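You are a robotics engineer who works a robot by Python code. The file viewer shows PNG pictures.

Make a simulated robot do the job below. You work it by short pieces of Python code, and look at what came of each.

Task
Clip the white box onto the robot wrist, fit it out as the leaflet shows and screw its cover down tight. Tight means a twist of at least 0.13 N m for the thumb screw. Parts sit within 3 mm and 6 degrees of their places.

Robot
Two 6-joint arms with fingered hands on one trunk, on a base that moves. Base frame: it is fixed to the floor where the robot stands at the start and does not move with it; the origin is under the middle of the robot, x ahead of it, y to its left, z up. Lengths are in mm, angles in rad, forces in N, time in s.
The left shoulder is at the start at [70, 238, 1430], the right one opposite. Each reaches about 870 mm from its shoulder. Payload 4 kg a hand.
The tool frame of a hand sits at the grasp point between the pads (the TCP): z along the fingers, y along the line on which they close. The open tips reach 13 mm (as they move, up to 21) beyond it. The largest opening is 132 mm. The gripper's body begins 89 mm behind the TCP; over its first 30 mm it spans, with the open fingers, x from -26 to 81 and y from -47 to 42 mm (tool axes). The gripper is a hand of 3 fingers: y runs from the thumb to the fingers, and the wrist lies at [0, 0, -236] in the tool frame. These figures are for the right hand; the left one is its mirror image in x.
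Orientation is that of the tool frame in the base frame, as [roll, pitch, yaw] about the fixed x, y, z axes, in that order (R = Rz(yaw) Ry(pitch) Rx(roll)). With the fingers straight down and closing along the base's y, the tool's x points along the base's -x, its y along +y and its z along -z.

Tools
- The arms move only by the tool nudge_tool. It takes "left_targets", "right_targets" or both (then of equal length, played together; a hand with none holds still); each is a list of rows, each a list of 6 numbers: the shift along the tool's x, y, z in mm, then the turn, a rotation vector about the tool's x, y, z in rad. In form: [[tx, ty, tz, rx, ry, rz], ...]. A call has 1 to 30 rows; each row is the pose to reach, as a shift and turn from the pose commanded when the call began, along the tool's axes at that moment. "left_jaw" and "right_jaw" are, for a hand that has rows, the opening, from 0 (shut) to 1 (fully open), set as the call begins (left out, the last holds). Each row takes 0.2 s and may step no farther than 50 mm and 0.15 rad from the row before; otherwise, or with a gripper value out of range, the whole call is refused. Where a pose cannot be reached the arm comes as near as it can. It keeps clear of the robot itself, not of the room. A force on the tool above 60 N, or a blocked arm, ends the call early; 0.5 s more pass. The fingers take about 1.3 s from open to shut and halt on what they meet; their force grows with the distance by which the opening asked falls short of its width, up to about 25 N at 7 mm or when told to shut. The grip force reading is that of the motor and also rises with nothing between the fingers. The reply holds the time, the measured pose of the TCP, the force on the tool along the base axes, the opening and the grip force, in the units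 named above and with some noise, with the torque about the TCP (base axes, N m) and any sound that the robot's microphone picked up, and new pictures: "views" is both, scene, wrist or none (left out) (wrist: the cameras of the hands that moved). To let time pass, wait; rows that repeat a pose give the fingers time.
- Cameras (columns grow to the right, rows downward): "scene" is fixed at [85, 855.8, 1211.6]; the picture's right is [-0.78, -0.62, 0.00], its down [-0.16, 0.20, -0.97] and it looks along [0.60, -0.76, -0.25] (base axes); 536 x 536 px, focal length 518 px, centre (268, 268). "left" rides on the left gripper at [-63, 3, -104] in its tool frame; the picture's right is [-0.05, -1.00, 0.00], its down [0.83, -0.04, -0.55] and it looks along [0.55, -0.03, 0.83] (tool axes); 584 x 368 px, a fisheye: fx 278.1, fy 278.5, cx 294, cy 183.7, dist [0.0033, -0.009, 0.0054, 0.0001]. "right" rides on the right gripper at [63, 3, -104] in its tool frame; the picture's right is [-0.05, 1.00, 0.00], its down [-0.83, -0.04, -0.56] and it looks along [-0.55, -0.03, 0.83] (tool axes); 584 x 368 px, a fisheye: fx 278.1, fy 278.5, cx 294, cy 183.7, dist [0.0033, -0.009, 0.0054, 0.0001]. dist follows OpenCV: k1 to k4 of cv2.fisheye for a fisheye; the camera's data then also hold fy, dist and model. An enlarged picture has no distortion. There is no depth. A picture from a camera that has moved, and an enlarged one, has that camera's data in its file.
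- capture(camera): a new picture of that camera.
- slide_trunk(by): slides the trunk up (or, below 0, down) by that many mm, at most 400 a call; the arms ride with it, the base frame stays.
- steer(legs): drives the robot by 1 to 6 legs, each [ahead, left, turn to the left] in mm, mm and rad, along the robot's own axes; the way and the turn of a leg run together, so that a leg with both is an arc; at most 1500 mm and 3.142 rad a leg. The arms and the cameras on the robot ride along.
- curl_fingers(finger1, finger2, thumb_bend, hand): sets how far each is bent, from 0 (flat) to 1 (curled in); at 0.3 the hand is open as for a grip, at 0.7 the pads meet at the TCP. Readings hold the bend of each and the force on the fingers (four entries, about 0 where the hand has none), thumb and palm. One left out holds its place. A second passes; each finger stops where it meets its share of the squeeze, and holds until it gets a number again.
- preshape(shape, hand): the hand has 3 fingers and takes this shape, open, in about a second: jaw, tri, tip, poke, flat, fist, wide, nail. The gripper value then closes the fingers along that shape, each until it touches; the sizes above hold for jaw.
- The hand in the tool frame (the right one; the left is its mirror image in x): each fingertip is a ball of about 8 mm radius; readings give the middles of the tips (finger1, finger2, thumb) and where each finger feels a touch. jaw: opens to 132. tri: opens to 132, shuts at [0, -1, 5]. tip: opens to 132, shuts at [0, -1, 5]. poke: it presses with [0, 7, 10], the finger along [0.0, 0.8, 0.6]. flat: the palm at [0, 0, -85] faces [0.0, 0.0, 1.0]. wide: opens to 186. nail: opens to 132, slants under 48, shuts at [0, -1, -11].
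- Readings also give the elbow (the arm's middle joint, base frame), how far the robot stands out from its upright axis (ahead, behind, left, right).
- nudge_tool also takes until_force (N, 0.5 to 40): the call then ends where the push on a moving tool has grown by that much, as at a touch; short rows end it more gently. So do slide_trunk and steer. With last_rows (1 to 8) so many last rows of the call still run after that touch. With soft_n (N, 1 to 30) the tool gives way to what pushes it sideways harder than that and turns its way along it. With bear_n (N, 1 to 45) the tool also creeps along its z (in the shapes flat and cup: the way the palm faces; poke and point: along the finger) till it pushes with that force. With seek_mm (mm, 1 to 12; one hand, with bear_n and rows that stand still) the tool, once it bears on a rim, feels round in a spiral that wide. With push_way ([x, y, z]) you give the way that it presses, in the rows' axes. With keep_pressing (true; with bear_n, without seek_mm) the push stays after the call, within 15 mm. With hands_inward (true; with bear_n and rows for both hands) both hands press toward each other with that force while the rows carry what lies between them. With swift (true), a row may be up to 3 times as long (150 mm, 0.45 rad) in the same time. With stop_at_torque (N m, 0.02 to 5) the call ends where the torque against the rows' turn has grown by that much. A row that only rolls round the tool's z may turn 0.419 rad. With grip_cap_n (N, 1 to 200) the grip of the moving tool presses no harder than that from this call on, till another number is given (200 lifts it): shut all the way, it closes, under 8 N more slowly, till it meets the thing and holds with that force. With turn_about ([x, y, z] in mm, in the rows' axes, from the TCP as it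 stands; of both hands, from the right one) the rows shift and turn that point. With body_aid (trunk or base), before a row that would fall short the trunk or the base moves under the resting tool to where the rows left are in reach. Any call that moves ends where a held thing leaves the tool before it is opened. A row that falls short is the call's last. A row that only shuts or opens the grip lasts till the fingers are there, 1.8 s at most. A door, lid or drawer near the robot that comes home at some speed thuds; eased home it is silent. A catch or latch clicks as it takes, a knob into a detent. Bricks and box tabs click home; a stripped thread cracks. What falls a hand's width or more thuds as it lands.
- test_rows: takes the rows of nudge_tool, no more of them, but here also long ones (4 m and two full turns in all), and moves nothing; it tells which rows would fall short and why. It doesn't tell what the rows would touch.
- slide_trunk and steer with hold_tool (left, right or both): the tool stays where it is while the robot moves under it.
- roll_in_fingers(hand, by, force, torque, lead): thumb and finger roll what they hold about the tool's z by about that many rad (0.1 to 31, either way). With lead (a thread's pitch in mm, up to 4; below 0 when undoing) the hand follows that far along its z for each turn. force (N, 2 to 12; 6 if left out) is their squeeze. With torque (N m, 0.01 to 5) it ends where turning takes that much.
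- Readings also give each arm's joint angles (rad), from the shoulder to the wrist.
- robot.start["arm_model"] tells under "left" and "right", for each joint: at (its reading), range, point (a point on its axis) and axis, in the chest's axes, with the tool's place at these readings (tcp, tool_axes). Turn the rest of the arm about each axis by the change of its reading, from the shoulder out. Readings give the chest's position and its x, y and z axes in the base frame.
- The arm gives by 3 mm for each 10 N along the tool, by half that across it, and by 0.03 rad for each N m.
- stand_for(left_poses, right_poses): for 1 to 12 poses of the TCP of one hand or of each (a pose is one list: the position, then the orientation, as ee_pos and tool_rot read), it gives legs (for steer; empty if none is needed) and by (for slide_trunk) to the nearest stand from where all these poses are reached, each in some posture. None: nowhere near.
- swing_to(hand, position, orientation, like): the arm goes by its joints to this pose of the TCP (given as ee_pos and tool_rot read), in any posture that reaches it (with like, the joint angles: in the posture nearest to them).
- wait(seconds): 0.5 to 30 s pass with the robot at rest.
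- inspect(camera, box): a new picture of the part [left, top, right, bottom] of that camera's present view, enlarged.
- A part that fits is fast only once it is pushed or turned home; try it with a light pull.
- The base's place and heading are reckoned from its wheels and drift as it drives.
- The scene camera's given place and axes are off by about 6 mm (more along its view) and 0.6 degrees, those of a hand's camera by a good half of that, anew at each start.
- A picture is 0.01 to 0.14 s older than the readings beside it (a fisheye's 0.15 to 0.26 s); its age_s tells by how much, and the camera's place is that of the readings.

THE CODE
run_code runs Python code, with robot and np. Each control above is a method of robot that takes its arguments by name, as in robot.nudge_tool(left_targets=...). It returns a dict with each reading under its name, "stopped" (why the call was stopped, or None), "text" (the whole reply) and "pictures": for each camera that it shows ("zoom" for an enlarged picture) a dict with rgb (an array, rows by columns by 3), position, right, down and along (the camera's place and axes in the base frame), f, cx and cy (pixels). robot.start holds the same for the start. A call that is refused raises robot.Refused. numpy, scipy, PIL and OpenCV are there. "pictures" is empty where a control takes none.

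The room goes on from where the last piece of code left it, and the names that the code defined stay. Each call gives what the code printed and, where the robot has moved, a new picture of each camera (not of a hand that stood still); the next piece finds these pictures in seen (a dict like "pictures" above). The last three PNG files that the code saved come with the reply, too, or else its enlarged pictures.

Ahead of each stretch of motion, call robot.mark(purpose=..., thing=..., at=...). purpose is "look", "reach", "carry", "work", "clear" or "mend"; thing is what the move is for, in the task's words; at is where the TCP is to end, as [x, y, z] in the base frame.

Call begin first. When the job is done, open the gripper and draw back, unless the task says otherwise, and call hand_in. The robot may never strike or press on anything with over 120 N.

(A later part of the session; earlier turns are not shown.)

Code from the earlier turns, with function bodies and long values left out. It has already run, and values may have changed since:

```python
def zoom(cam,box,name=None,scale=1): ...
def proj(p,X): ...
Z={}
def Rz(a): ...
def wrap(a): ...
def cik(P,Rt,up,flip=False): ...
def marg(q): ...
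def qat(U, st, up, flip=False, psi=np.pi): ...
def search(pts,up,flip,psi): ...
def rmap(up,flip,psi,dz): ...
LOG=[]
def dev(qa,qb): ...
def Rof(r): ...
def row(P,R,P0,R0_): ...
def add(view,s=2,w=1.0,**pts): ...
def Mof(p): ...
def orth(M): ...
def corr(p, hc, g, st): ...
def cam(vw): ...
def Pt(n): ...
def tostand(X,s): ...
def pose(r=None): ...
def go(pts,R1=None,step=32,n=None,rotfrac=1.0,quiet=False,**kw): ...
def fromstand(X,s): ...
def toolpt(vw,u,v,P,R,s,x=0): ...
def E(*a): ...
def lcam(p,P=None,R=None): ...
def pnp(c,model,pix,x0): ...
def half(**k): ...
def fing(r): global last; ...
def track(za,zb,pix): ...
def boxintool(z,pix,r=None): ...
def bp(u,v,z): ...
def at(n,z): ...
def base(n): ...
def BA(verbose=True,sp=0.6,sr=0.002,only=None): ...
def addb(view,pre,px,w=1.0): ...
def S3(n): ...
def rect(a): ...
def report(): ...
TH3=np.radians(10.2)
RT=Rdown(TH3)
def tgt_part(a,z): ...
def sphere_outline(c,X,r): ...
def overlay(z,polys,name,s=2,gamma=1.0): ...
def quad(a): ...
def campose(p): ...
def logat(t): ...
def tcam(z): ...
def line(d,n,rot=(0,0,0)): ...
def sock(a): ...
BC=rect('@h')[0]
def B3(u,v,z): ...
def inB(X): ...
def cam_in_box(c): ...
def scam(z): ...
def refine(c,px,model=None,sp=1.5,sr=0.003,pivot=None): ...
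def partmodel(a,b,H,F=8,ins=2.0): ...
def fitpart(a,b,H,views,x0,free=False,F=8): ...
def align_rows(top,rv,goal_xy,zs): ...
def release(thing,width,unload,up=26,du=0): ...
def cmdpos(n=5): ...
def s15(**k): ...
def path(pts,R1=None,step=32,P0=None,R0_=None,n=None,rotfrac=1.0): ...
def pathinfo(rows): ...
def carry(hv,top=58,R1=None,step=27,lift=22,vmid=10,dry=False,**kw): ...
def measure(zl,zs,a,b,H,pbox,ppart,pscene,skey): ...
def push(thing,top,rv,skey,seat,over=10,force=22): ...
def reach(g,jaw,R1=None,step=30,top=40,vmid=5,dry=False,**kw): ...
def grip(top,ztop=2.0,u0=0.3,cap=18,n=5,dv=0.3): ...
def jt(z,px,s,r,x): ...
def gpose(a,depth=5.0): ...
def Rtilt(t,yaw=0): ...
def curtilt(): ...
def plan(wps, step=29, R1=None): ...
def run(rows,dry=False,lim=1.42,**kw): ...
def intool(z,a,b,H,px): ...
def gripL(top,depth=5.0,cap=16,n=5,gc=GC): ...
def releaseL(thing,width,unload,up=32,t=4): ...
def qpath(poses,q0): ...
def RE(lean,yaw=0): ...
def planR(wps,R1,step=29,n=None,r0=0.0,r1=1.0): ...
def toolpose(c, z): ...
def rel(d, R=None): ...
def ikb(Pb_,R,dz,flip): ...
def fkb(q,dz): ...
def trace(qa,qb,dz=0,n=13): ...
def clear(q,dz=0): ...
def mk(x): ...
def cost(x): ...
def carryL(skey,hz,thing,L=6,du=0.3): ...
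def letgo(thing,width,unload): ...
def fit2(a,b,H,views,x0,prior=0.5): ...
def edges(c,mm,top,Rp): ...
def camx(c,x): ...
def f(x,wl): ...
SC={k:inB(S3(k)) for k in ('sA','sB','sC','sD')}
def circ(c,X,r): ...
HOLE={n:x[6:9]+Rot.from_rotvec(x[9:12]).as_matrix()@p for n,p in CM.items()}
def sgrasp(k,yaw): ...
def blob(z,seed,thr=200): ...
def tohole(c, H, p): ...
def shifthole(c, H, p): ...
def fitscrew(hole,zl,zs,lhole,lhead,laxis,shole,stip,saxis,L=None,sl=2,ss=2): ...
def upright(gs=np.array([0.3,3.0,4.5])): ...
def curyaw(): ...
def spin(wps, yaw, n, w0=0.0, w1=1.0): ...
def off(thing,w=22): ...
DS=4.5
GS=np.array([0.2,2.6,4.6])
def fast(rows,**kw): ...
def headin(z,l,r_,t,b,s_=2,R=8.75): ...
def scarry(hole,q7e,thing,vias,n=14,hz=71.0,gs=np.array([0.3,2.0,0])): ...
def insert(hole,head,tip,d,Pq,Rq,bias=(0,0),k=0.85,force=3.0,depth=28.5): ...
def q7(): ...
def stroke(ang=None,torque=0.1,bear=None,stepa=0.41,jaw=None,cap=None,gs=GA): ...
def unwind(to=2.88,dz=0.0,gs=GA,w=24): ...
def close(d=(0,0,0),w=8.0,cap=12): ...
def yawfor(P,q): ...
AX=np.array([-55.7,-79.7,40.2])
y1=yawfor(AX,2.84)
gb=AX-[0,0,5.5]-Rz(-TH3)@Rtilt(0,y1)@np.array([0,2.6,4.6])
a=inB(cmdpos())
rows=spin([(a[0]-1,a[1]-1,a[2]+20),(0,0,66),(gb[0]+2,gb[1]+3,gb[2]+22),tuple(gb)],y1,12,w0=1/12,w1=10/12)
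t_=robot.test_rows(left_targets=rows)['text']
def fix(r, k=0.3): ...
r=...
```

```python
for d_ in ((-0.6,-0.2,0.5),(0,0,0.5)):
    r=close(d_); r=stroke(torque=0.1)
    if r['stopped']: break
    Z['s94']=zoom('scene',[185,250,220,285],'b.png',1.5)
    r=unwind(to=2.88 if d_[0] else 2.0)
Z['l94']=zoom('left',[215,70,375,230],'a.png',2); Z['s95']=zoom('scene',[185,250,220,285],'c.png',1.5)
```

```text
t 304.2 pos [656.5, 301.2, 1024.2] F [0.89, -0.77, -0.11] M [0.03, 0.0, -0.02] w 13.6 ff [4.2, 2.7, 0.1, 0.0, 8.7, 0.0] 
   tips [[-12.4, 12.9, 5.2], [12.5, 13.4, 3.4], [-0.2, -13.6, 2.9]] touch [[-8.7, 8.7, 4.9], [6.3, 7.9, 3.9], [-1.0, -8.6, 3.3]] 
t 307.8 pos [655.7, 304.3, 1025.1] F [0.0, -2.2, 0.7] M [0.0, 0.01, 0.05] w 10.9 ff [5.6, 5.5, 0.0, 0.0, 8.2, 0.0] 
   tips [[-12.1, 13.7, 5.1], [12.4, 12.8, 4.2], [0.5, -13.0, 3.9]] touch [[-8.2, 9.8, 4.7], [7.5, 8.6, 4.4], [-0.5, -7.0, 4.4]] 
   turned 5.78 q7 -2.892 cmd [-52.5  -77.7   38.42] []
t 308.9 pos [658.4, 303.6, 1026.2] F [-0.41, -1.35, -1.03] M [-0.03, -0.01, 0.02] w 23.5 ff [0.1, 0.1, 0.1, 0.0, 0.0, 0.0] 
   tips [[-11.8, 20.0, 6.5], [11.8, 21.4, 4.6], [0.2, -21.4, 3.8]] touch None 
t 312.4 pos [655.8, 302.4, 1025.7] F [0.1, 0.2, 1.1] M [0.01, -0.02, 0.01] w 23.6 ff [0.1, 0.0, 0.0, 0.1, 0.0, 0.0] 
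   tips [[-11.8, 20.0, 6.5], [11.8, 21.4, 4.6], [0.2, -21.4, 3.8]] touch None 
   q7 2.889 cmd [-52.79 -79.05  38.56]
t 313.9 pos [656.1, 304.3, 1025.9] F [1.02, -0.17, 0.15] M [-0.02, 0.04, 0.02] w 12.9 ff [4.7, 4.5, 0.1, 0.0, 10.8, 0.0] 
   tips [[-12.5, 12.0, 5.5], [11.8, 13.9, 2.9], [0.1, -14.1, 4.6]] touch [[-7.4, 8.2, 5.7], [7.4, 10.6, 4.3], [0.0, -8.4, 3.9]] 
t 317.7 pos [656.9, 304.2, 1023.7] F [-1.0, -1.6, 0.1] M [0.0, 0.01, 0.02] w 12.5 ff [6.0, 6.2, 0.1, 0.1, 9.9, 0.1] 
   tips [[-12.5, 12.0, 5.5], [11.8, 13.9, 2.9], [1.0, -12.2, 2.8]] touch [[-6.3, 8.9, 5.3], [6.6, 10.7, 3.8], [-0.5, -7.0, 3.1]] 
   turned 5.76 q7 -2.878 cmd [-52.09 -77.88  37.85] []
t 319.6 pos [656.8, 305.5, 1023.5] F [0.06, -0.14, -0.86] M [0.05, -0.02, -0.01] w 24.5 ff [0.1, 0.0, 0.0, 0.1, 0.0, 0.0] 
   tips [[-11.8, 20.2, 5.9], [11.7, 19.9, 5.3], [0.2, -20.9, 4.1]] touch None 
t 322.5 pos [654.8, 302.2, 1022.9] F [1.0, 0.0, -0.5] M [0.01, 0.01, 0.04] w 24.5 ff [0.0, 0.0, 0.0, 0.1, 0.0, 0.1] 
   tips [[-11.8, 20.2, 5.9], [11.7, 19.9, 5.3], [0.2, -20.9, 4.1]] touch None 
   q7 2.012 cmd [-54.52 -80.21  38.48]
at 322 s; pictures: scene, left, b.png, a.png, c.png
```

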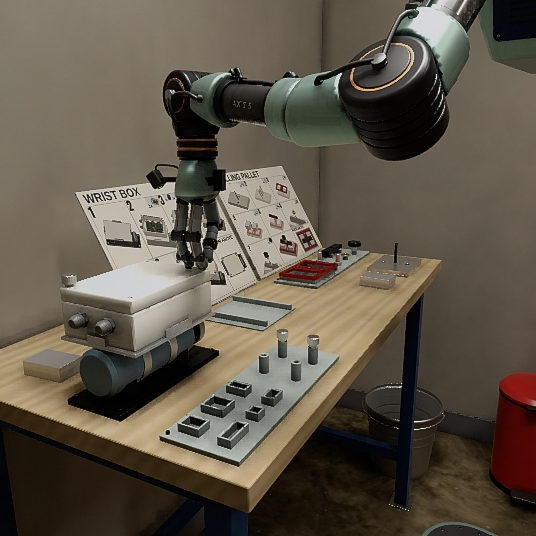

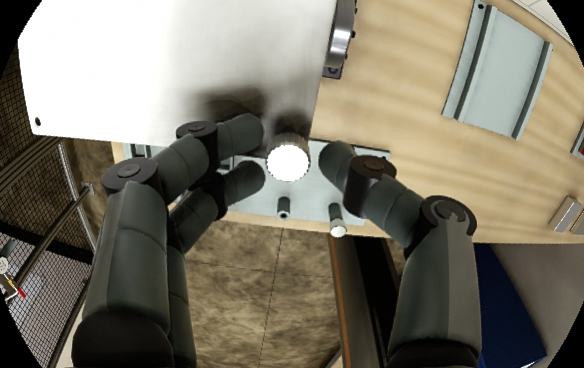

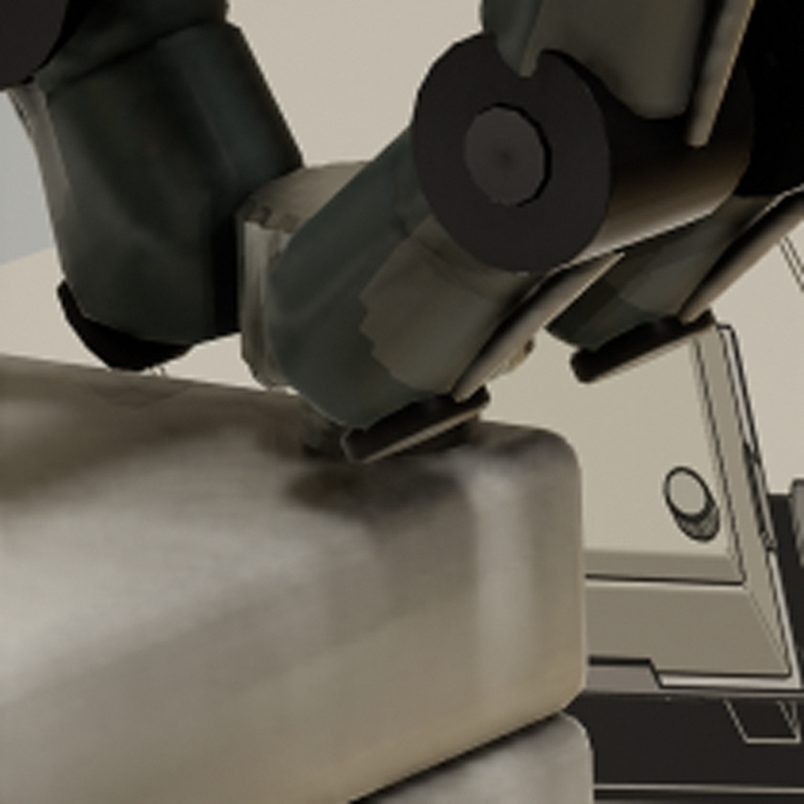

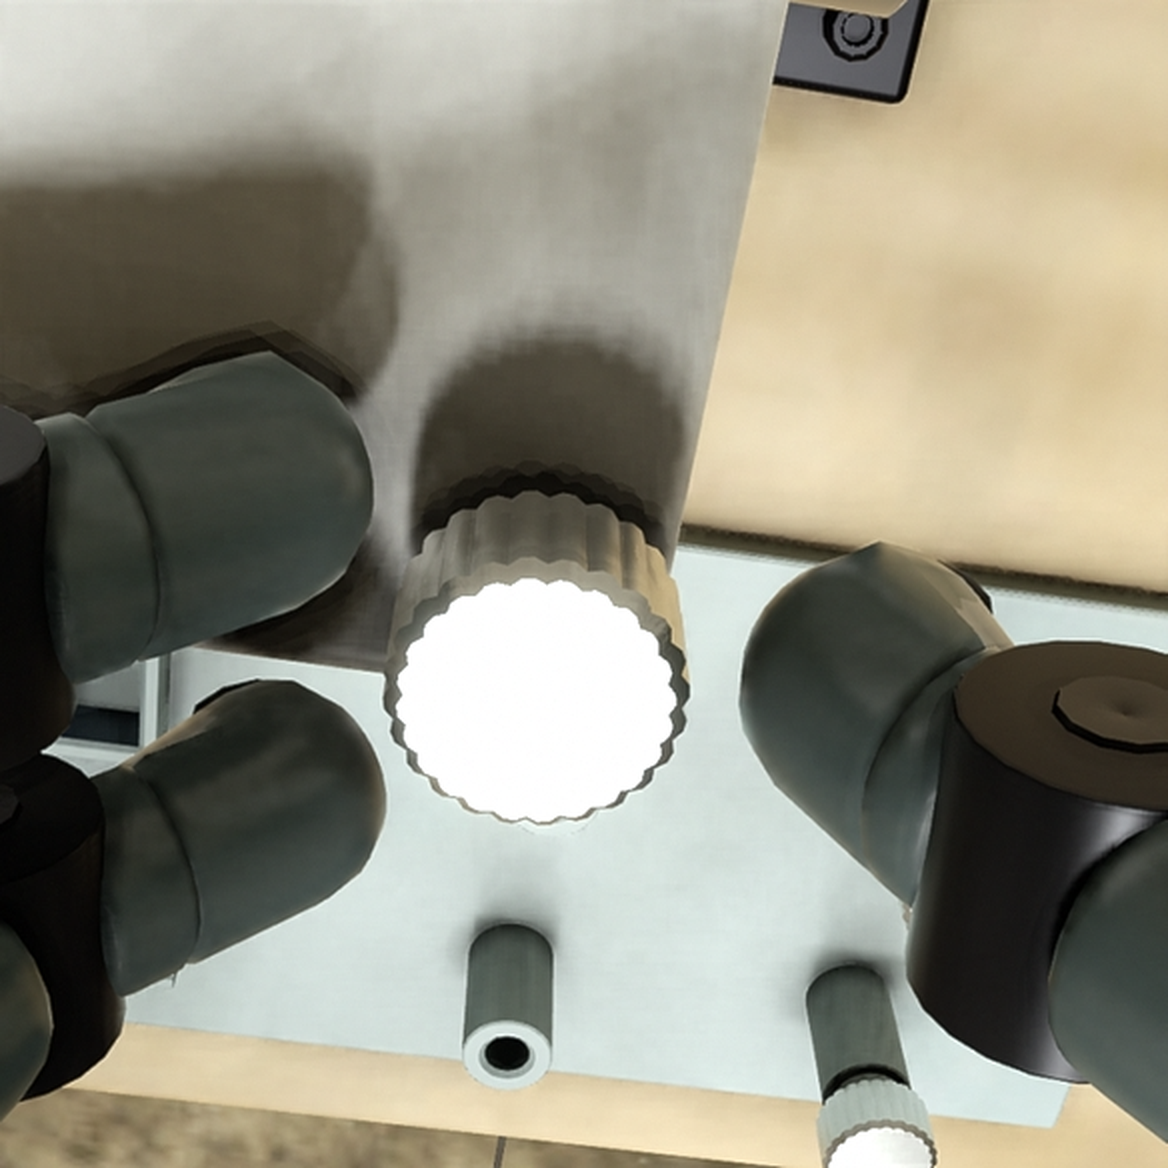

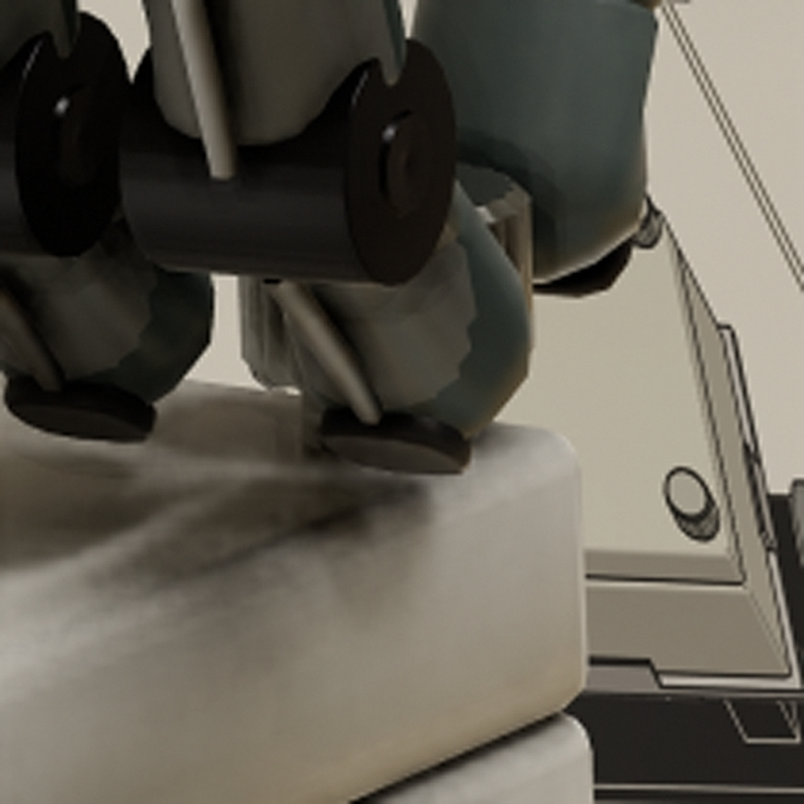

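```python
print(SC,HOLE,DS,GS)
print(pose(), q7())
```

```text
{'sA': array([-155.18,  -95.09,  -92.44]), 'sB': array([-155.14, -160.01,  -92.42]), 'sC': array([-210.28,  -94.96,  -92.34]), 'sD': array([-210.17, -160.01,  -92.47])} {'hpp': array([54.42, 79.79, 20.15]), 'hpm': array([ 53.92, -80.2 ,  20.05]), 'hmm': array([-56.08, -79.86,  19.99]), 'hmp': array([-55.58,  80.14,  20.08])} 4.5 [0.2 2.6 4.6]
(array([ 654.8,  302.2, 1022.9]), array([[-0.95, -0.31,  0.  ],
       [-0.31,  0.95, -0.  ],
       [-0.  , -0.  , -1.  ]])) 2.012
at 322 s; pictures: none, as the robot has not moved
```

```python
robot.mark(purpose='work',thing='thumb screw 1',at=[float(x) for x in pose()[0]])
r=close((0,0,0.5),w=0.0,cap=22)
r=stroke(ang=4.3,torque=0.19,stepa=0.15)
print(r['text'])
```

```text
t 323.8 pos [655.9, 301.5, 1024.3] F [0.14, 0.02, -0.45] M [-0.02, -0.02, 0.04] w 9.6 ff [5.5, 7.9, 0.0, 0.0, 14.0, 0.1] 
   tips [[-12.1, 10.7, 5.2], [12.1, 11.9, 5.0], [-0.2, -14.5, 3.9]] touch [[-6.8, 8.7, 4.9], [7.4, 8.1, 5.5], [1.1, -7.7, 4.5]] 
t 331.3 pos [655.8, 304.8, 1023.0] F [0.3, -4.3, 0.1] M [-0.06, 0.04, 0.22] w 9.6 ff [11.2, 18.6, 0.0, 0.0, 18.2, 0.0] 
   tips [[-12.3, 13.1, 5.5], [11.9, 11.1, 4.9], [0.2, -12.9, 3.2]] touch [[-8.4, 9.1, 5.0], [7.9, 7.9, 5.1], [0.4, -6.9, 3.0]] 
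   turned 4.31 q7 -2.302 cmd [-52.51 -76.52  37.89] []
t: 331.3
left_ee_pos: [655.8, 304.8, 1023.0]
left_tool_rot: [3.141, -0.007, -0.854]
left_wrist_force: [0.3, -4.3, 0.1]
left_moment: [-0.06, 0.04, 0.22]
left_grip_width: 9.6
left_finger_force: 21.5
left_shape: tip
left_bend: [0.67, 0.68, 0.67]
left_finger forces: [11.2, 18.6, 0.0, 0.0, 18.2, 0.0]
left_fingertips: [[-12.3, 13.1, 5.5], [11.9, 11.1, 4.9], [0.2, -12.9, 3.2]]
left_touch: [[-8.4, 9.1, 5.0], [7.9, 7.9, 5.1], [0.4, -6.9, 3.0]]
left_joint angles: [0.0, 0.737, 0.0, 1.733, 0.749, -1.684, -2.302]
left_elbow: [336.2, 321.6, 1242.2]
right_ee_pos: [637.5, -493.6, 1211.7]
right_tool_rot: [3.141, -0.002, 3.128]
right_wrist_force: [-0.1, 0.2, -0.9]
right_moment: [0.01, -0.04, 0.02]
right_grip_width: 131.8
right_finger_force: 0.2
right_shape: jaw
right_bend: [0.3, 0.3, 0.3]
right_finger forces: [0.0, 0.0, 0.0, 0.1, 0.0, 0.1]
right_fingertips: [[11.7, 74.2, 5.3], [-13.4, 74.3, 5.0], [0.5, -75.6, 3.4]]
right_joint angles: [-0.485, 2.382, 0.0, 2.126, -1.114, 0.745, 2.135]
right_elbow: [428.8, -587.5, 1674.0]
left joints allow a turn about the tool's z of: [0.698, -5.236]
trunk travel left (down, up): [-928.0, 12.0]
robot x, y, heading: [231.6, -126.7, -0.011]
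stands out: [471.0, 253.0, 523.0, 537.0]
chest position: [234.3, -127.7, 1482.3]
chest axes: [[0.9999, -0.0123, -0.0023], [0.0123, 0.9999, 0.0004], [0.0023, -0.0004, 1.0]]
at 331 s; pictures: scene, left
```

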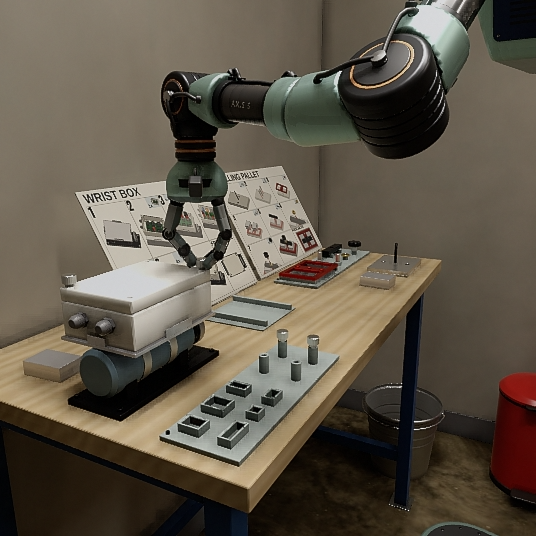

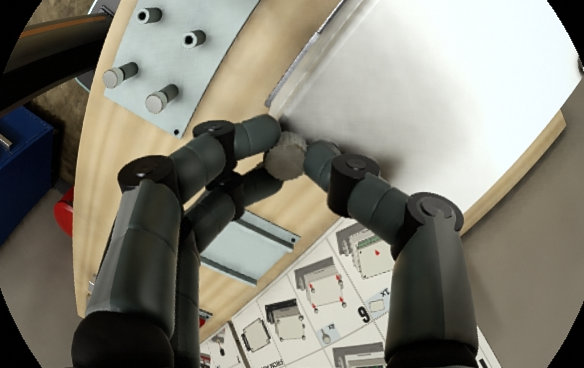

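```python
r=robot.wait(seconds=0.5); fing(r); print(r['text'][:400])
z=zoom('scene',[165,225,245,305],'a.png',1)
z=zoom('left',[215,70,375,230],'b.png',1)
```

```text
t 331.8 pos [655.8, 304.8, 1022.9] F [0.44, -3.89, 0.01] M [-0.03, 0.04, 0.2] w 9.6 ff [11.2, 18.6, 0.1, 0.0, 18.3, 0.0] 
   tips [[-12.3, 13.1, 5.5], [11.9, 11.1, 4.9], [0.2, -12.9, 3.2]] touch [[-8.6, 9.4, 5.3], [8.0, 7.6, 5.3], [0.7, -7.6, 3.1]] 
t: 331.8
left_ee_pos: [655.8, 304.8, 1022.9]
left_tool_rot: [3.141, -0.007, -0.854]
left_wrist_force: [0.4, -4.5, 0.5]
left_mean force: [0.44, -3.89, 0.01]
left_moment: [-0.03, 0.04, 0.2]
left_grip_width: 9.6
left_finger_force: 22.1
left_shape: tip
left_bend: [0.67, 0.68, 0.67]
left_finger forces: [11.2, 18.6, 0.1, 0.0, 18.3, 0.0]
left_fingertips: [[-12.3, 13.1, 5.5], [11.9, 11.1, 4.9], [0.2, -12.
at 332 s; pictures: scene, a.png, b.png
```

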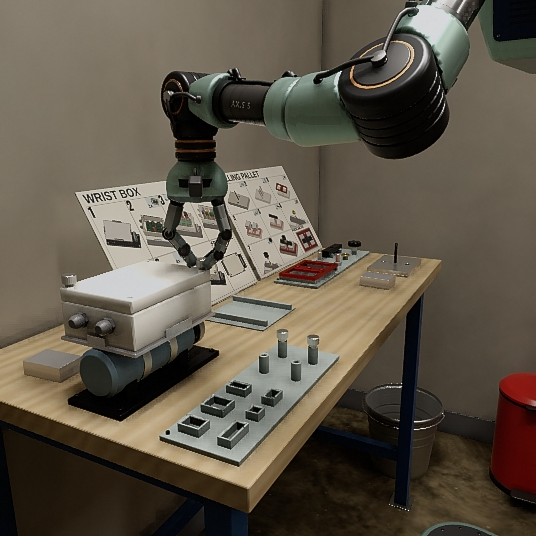

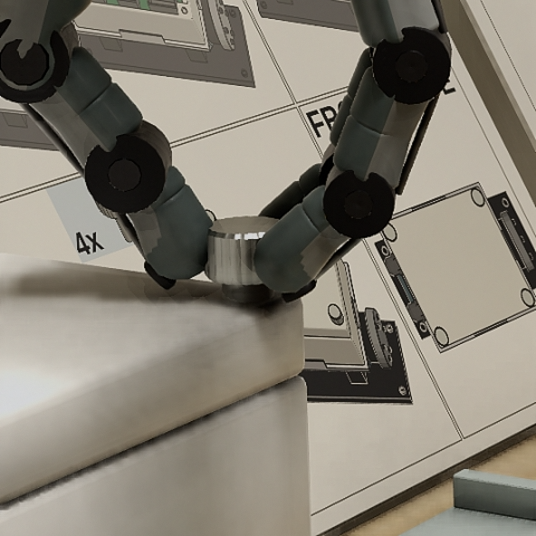

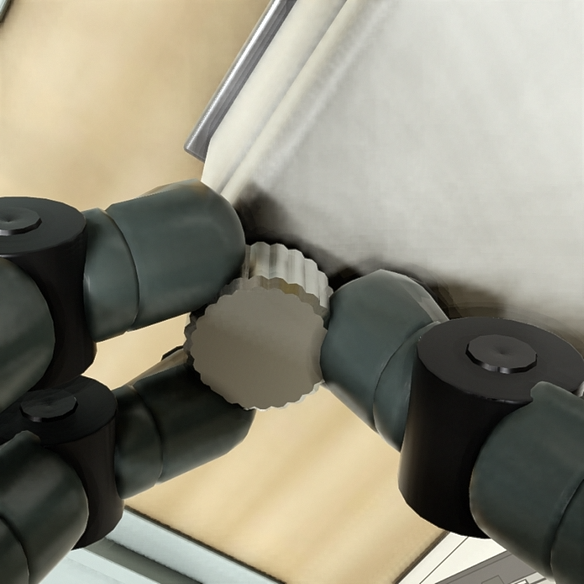

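```python
fr=[l for l in LOG if 'left_moment' in l and max(l['left_finger forces'])<0.5 and l['t']>230]
print(len(fr), np.mean([l['left_moment'] for l in fr],0), np.std([l['left_moment'] for l in fr],0))
for l in LOG[-26:]: print(l['t'],l['left_moment'],l['left_wrist_force'],l['left_finger forces'],l['left_joint angles'][6],(l['stopped'] or '')[:60])
print(curyaw(), inB(cmdpos()))
for k,yaw in (('sD',135),('sD',90),('sB',90)):
    gb=sgrasp(k,yaw); print(k,yaw,gb, ikb(gb,RT,0,True)[6]+np.radians(yaw))
```

```text
18 [-0.   -0.01  0.  ] [0.02 0.02 0.02]
269.8 [0.01, -0.01, 0.05] [0.1, -0.6, -0.9] [0.0, 0.1, 0.0, 0.0, 0.0, 0.0] -2.896 
273.3 [-0.01, -0.01, -0.01] [-0.1, -0.4, 0.5] [0.0, 0.0, 0.0, 0.0, 0.0, 0.0] 2.882 
274.8 [0.01, -0.01, 0.0] [0.3, 0.1, 0.9] [5.4, 6.0, 0.1, 0.1, 12.0, 0.0] 2.878 
280.6 [0.02, 0.02, 0.01] [1.7, 1.5, 0.4] [7.6, 8.1, 0.1, 0.0, 12.2, 0.1] -2.197 stopped in row 25 (left hand): the torque grew by the amount
283.5 [0.0, 0.03, 0.08] [2.2, -3.1, 1.2] [8.6, 9.1, 0.1, 0.0, 10.9, 0.1] -2.885 
284.8 [-0.04, -0.03, 0.03] [-0.3, 0.0, -0.1] [0.1, 0.0, 0.0, 0.0, 0.1, 0.0] -2.889 
287.0 [0.0, -0.04, 0.0] [0.1, -0.7, 0.1] [0.1, 0.0, 0.0, 0.1, 0.0, 0.0] 0.024 
288.2 [0.02, -0.02, -0.01] [-0.1, -1.4, 0.3] [7.3, 6.7, 0.1, 0.1, 14.2, 0.1] 0.023 
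289.7 [-0.05, -0.01, 0.08] [-3.0, -0.5, 0.7] [12.1, 12.9, 0.1, 0.0, 20.5, 0.0] -0.393 stopped in row 4 (left hand): the torque grew by the amount 
290.9 [0.02, -0.02, -0.02] [0.5, -0.8, 0.4] [0.1, 0.0, 0.0, 0.0, 0.0, 0.0] -0.394 
293.8 [-0.02, -0.02, 0.02] [-0.1, -0.7, 0.2] [0.0, 0.1, 0.0, 0.0, 0.0, 0.0] 2.854 
294.8 [-0.01, 0.0, 0.0] [-0.4, -0.8, 0.0] [2.2, 1.8, 0.0, 0.1, 4.0, 0.0] 2.852 
298.1 [0.01, 0.02, 0.02] [0.2, -2.8, 0.2] [5.5, 5.7, 0.1, 0.0, 10.2, 0.0] -2.896 
299.4 [0.01, -0.02, -0.01] [-0.4, 0.2, 0.1] [0.1, 0.0, 0.0, 0.0, 0.0, 0.0] -2.887 
302.9 [0.02, -0.01, -0.03] [-0.1, -0.2, -0.6] [0.0, 0.0, 0.1, 0.0, 0.0, 0.0] 2.892 
304.2 [0.03, 0.0, -0.02] [1.1, -0.8, -0.5] [4.2, 2.7, 0.1, 0.0, 8.7, 0.0] 2.887 
307.8 [0.0, 0.01, 0.05] [0.0, -2.2, 0.7] [5.6, 5.5, 0.0, 0.0, 8.2, 0.0] -2.892 
308.9 [-0.03, -0.01, 0.02] [1.0, -0.3, 1.7] [0.1, 0.1, 0.1, 0.0, 0.0, 0.0] -2.887 
312.4 [0.01, -0.02, 0.01] [0.1, 0.2, 1.1] [0.1, 0.0, 0.0, 0.1, 0.0, 0.0] 2.889 
313.9 [-0.02, 0.04, 0.02] [0.8, -0.4, 0.3] [4.7, 4.5, 0.1, 0.0, 10.8, 0.0] 2.885 
317.7 [0.0, 0.01, 0.02] [-1.0, -1.6, 0.1] [6.0, 6.2, 0.1, 0.1, 9.9, 0.1] -2.878 
319.6 [0.05, -0.02, -0.01] [0.1, 0.4, 1.0] [0.1, 0.0, 0.0, 0.1, 0.0, 0.0] -2.876 
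322.5 [0.01, 0.01, 0.04] [1.0, 0.0, -0.5] [0.0, 0.0, 0.0, 0.1, 0.0, 0.1] 2.012 
323.8 [-0.02, -0.02, 0.04] [0.0, -0.8, 0.2] [5.5, 7.9, 0.0, 0.0, 14.0, 0.1] 2.005 
331.3 [-0.06, 0.04, 0.22] [0.3, -4.3, 0.1] [11.2, 18.6, 0.0, 0.0, 18.2, 0.0] -2.302 
331.8 [-0.03, 0.04, 0.2] [0.4, -4.5, 0.5] [11.2, 18.6, 0.1, 0.0, 18.3, 0.0] -2.302 
-149.1308333981048 [-52.52 -76.58  37.8 ]
sD 135 [-208.19 -161.71  -92.37] 2.6533031506504163
sD 90 [-209.97 -162.61  -92.37] 1.8684144814890589
sB 90 [-154.94 -162.61  -92.32] 1.8196186437715018
at 332 s; pictures: scene
```

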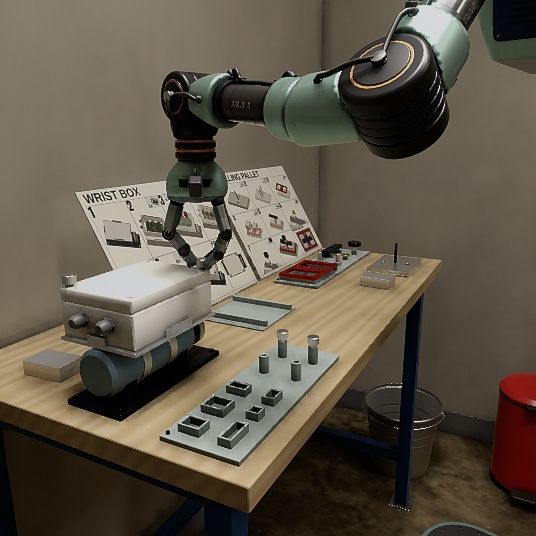

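```python
r=off('thumb screw 1',25)
assert max(r['left_finger forces'])<0.8
a=inB(cmdpos()); gb=sgrasp('sD',135); print(a,gb)
rows=spin([(a[0]-2,a[1]-1,a[2]+20),(-110,-105,60),(-178,-145,10),(gb[0]+1,gb[1],gb[2]+35),tuple(gb)],135,16,w0=1/16,w1=15/16)
t=robot.test_rows(left_targets=rows)['text']; print(t[:200]); m=pathinfo(rows)
if t.startswith('every') and m<1.42:
    robot.mark(purpose='reach',thing='thumb screw 3',at=[float(x) for x in B3(*gb)])
    r=robot.nudge_tool(left_targets=rows+[rows[-1]],swift=True); fing(r); print(r['left_tool_rot'],r['left_joint angles'],inB(pose()[0]),inB(cmdpos()))
    z=zoom('left',[215,70,375,230],'a.png',2)
```

```text
t 333.8 pos [655.7, 306.0, 1024.1] F [0.0, -0.1, 0.5] M [0.0, -0.01, -0.03] w 26.5 ff [0.0, 0.0, 0.1, 0.0, 0.0, 0.0] 
   tips [[-12.3, 21.1, 5.3], [13.0, 20.6, 5.3], [0.4, -21.3, 3.8]] touch None 
[-53.08 -76.29  38.53] [-208.19 -161.71  -92.37]
every row is in reach
left fingertips at the last pose, as now bent (base frame): [[509.0, 216.0, 888.0], [495.0, 196.0, 888.0], [536.0, 182.0, 890.0]]
[[ -54.  -56.  -65.  -84. -105. -123. -141. -158. -173. -184. -195. -203. -207. -207. -208. -208.]
 [ -77.  -78.  -82.  -92. -102. -112. -123. -133. -142. -149. -156. -160. -162. -162. -162. -163.]
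 [  52.   59.   59.   60.   60.   58.   48.   33.   17.    1.  -18.  -37.  -54.  -69.  -82.  -92.]] 
q2 [0.76 0.77 0.79 0.82 0.84 0.85 0.82 0.76 0.68 0.61 0.54 0.47 0.43 0.4  0.37 0.36]
t 338.1 pos [518.5, 193.8, 893.5] F [0.3, -0.2, 0.3] M [0.0, 0.03, -0.02] w 26.4 ff [0.0, 0.0, 0.0, 0.1, 0.1, 0.1] 
   tips [[-12.3, 21.1, 5.3], [13.0, 20.6, 5.3], [0.4, -21.3, 3.8]] touch None 
[-3.139, -0.003, -2.179] [-0.429, 0.367, 0.0, 1.897, 0.339, -1.445, 2.66] [-207.91 -163.1   -92.7 ] [-207.14 -162.55  -92.51]
at 338 s; pictures: scene, left, a.png
```

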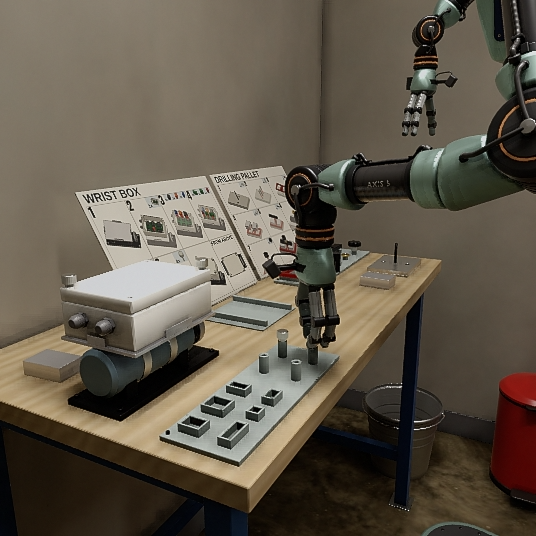

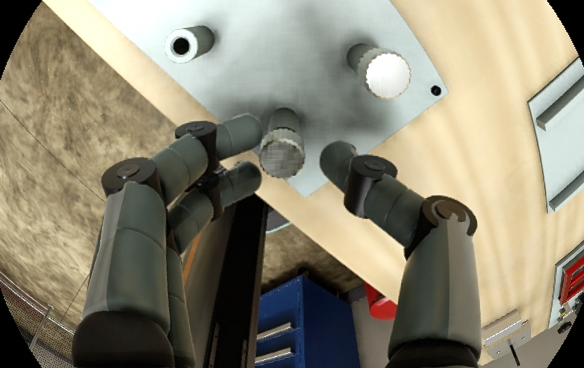

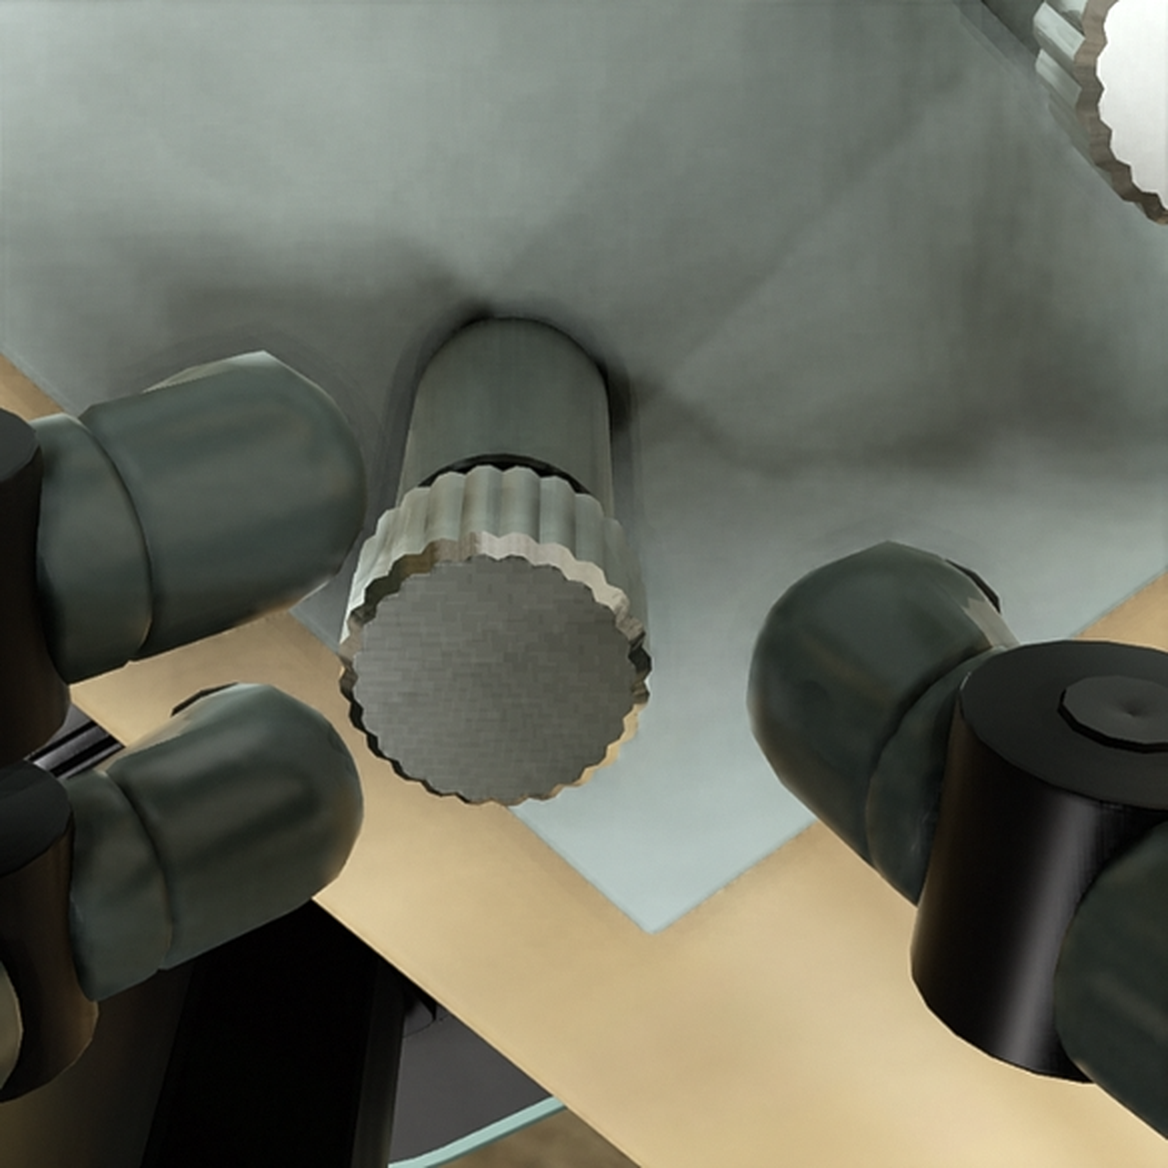

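```python
print(headin(z,340,651,535,805))
```

```text
(array([-8.05,  4.55, -9.58]), array([ 0.9, -0.9, -0.9,  1. ]))
at 338 s; pictures: none, as the robot has not moved
```

```python
print(headin(z,351,638,557,802))
ct=tcam(z)
for p in ([0,2.6,0],[0,4,0],[-1,4,0],[-1,4,-1]):
    th=np.linspace(0,2*np.pi,90); q=proj(ct,np.array(p)+np.c_[8.75*np.cos(th),8.75*np.sin(th),0*th])*2; print(p,q[:,0].min().round(),q[:,0].max().round(),q[:,1].min().round(),q[:,1].max().round())
P,R=pose(); print(R.T@(B3(*SC['sD'])-P))
```

```text
(array([-3.01,  4.75, -1.56]), array([ 1.6, -1.6, -1.8,  2. ]))
[0, 2.6, 0] 390.0 666.0 591.0 831.0
[0, 4, 0] 368.0 644.0 590.0 830.0
[-1, 4, 0] 368.0 645.0 575.0 817.0
[-1, 4, -1] 366.0 646.0 582.0 826.0
[-0.59  3.78 -0.24]
at 338 s; pictures: none, as the robot has not moved
```

```python
z=zoom('left',[215,70,375,230],'a.png',2)
```

```text
at 338 s; pictures: a.png
```

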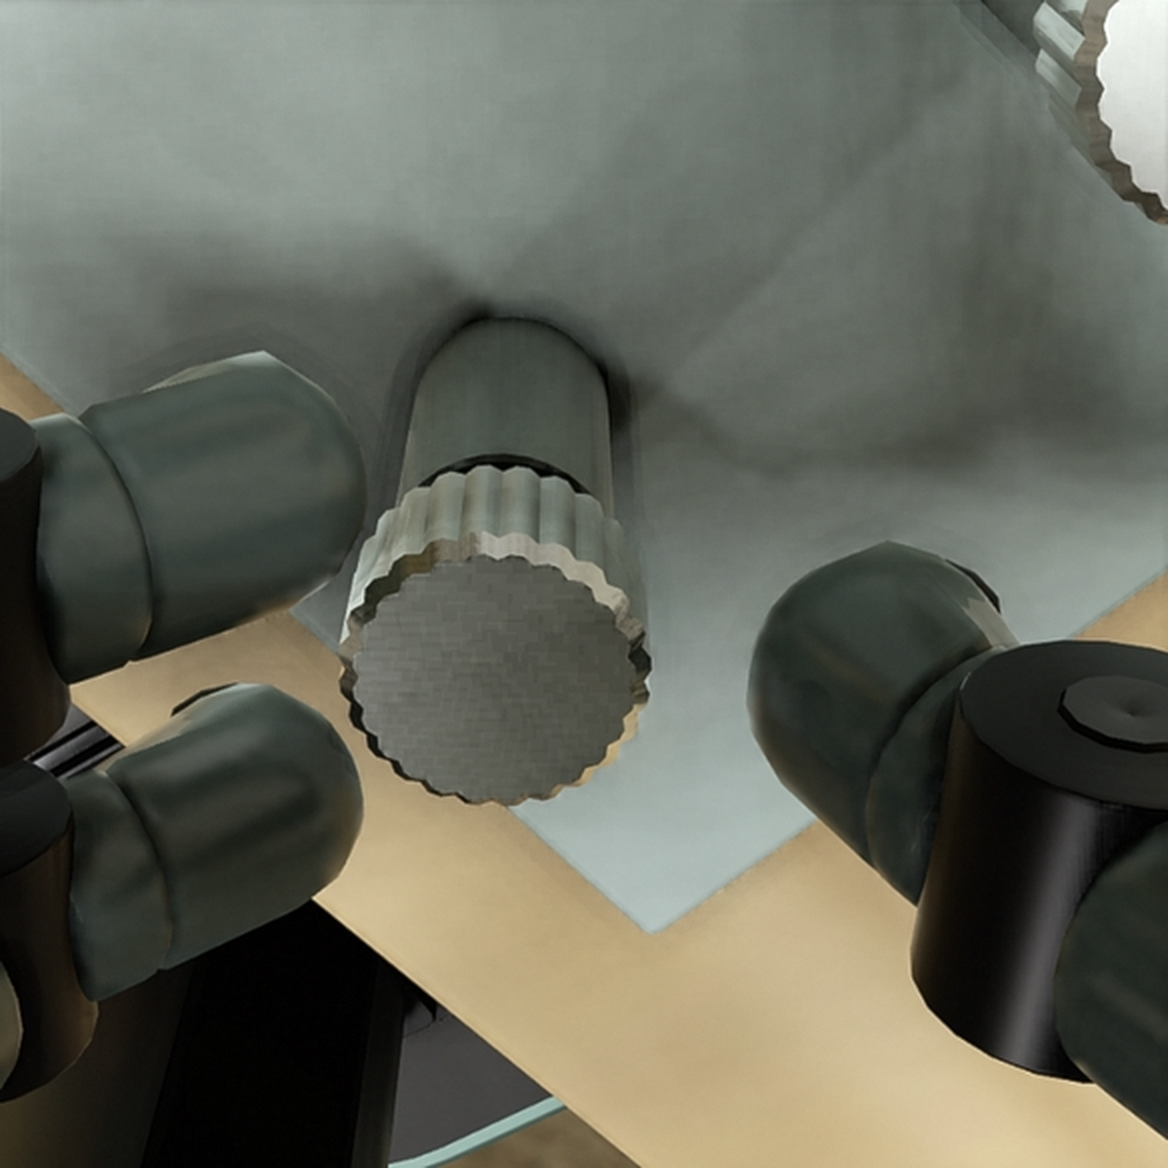

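```python
r=robot.nudge_tool(left_targets=[[-1.5,1.9,0.4,0,0,0]]*4,left_jaw=8/132,grip_cap_n=12); fing(r)
z=zoom('left',[215,70,375,230],'a.png',2)
print(HOLE['hpm'], ikb(HOLE['hpm']+[0,0,50],RT,0,True))
```

```text
t 339.3 pos [519.1, 197.0, 894.3] F [-0.22, -0.1, -0.03] M [-0.01, 0.08, -0.02] w 13.7 ff [3.2, 5.2, 0.0, 0.0, 8.0, 0.0] 
   tips [[-12.3, 13.3, 4.6], [12.4, 14.5, 5.7], [0.5, -12.6, 2.9]] touch [[-6.6, 8.7, 4.3], [7.7, 10.0, 4.6], [0.1, -7.0, 2.4]] 
[ 53.92 -80.2   20.05] [ 0.44  0.53  0.    1.32  0.49 -1.8   0.06]
at 339 s; pictures: scene, left, a.png
```

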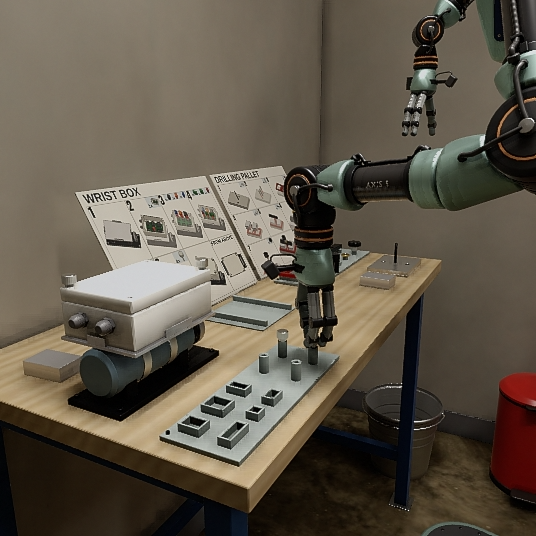

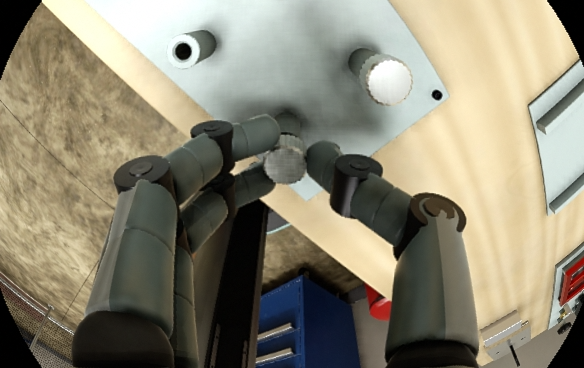

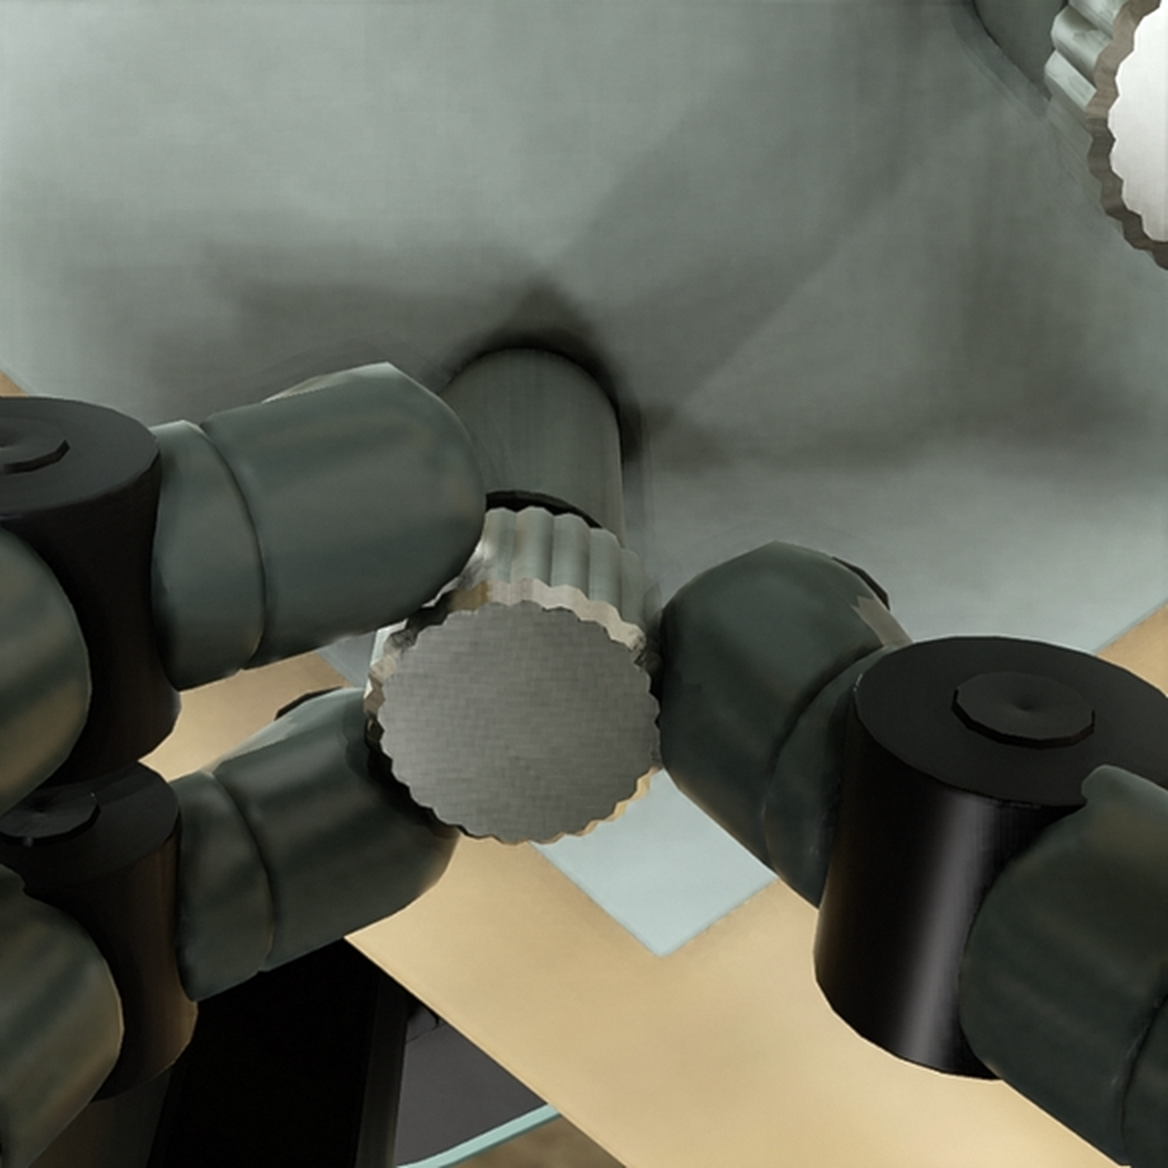

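```python
s=seen['scene']
def ray(px): 
    d=np.array(s['along'])+np.array(s['right'])*(px[0]-s['cx'])/s['f']+np.array(s['down'])*(px[1]-s['cy'])/s['f']; return np.array(s['position']),d
for px in [(258,283),(215,299)]:
    o,d=ray(px); t=(BC[2]-136-o[2])/d[2]; print(inB(o+t*d))
rows=scarry('hpm',2.8,'thumb screw 3',[(-192,-158,-15),(-145,-150,40),(-75,-130,76),(10,-98,84)],n=15)
r=run(rows)
if r:
    zl=zoom('left',[215,70,375,230],'a.png',2); zs=zoom('scene',[112,206,182,276],'b.png',2)
```

```text
[  91.84 -512.51 -136.  ]
[ 113.96 -354.9  -136.  ]
yaws [132, 130, 129, 129, 129, 131, 134, 137, 141, 144, 148, 151, 155, 157, 157] q7 start 2.72
[[-207. -207. -207. -198. -185. -167. -146. -125. -102.  -79.  -57.  -35.  -15.    4.   24.   44.   55.   56.]
 [-161. -161. -161. -159. -157. -154. -150. -145. -138. -131. -124. -115. -108. -100.  -93.  -85.  -81.  -81.]
 [ -86.  -73.  -56.  -28.   -3.   20.   39.   54.   67.   75.   79.   81.   83.   84.   84.   83.   81.   71.]] 
q2 [0.37 0.4  0.43 0.49 0.55 0.6  0.64 0.65 0.66 0.65 0.64 0.62 0.6  0.59 0.57 0.55 0.54 0.53]
t 343.5 pos [762.0, 323.2, 1057.4] F [0.1, 0.2, 0.0] M [-0.01, 0.03, 0.03] w 13.0 ff [2.6, 5.0, 0.1, 0.1, 6.7, 0.1] 
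   tips [[-12.3, 13.3, 4.6], [12.4, 14.5, 5.7], [-0.6, -14.3, 3.3]] touch [[-6.4, 8.5, 4.4], [7.2, 8.8, 5.0], [0.9, -6.6, 3.5]] 
[-3.14, 0.0, -1.788]
at 344 s; pictures: scene, left, a.png, b.png
```

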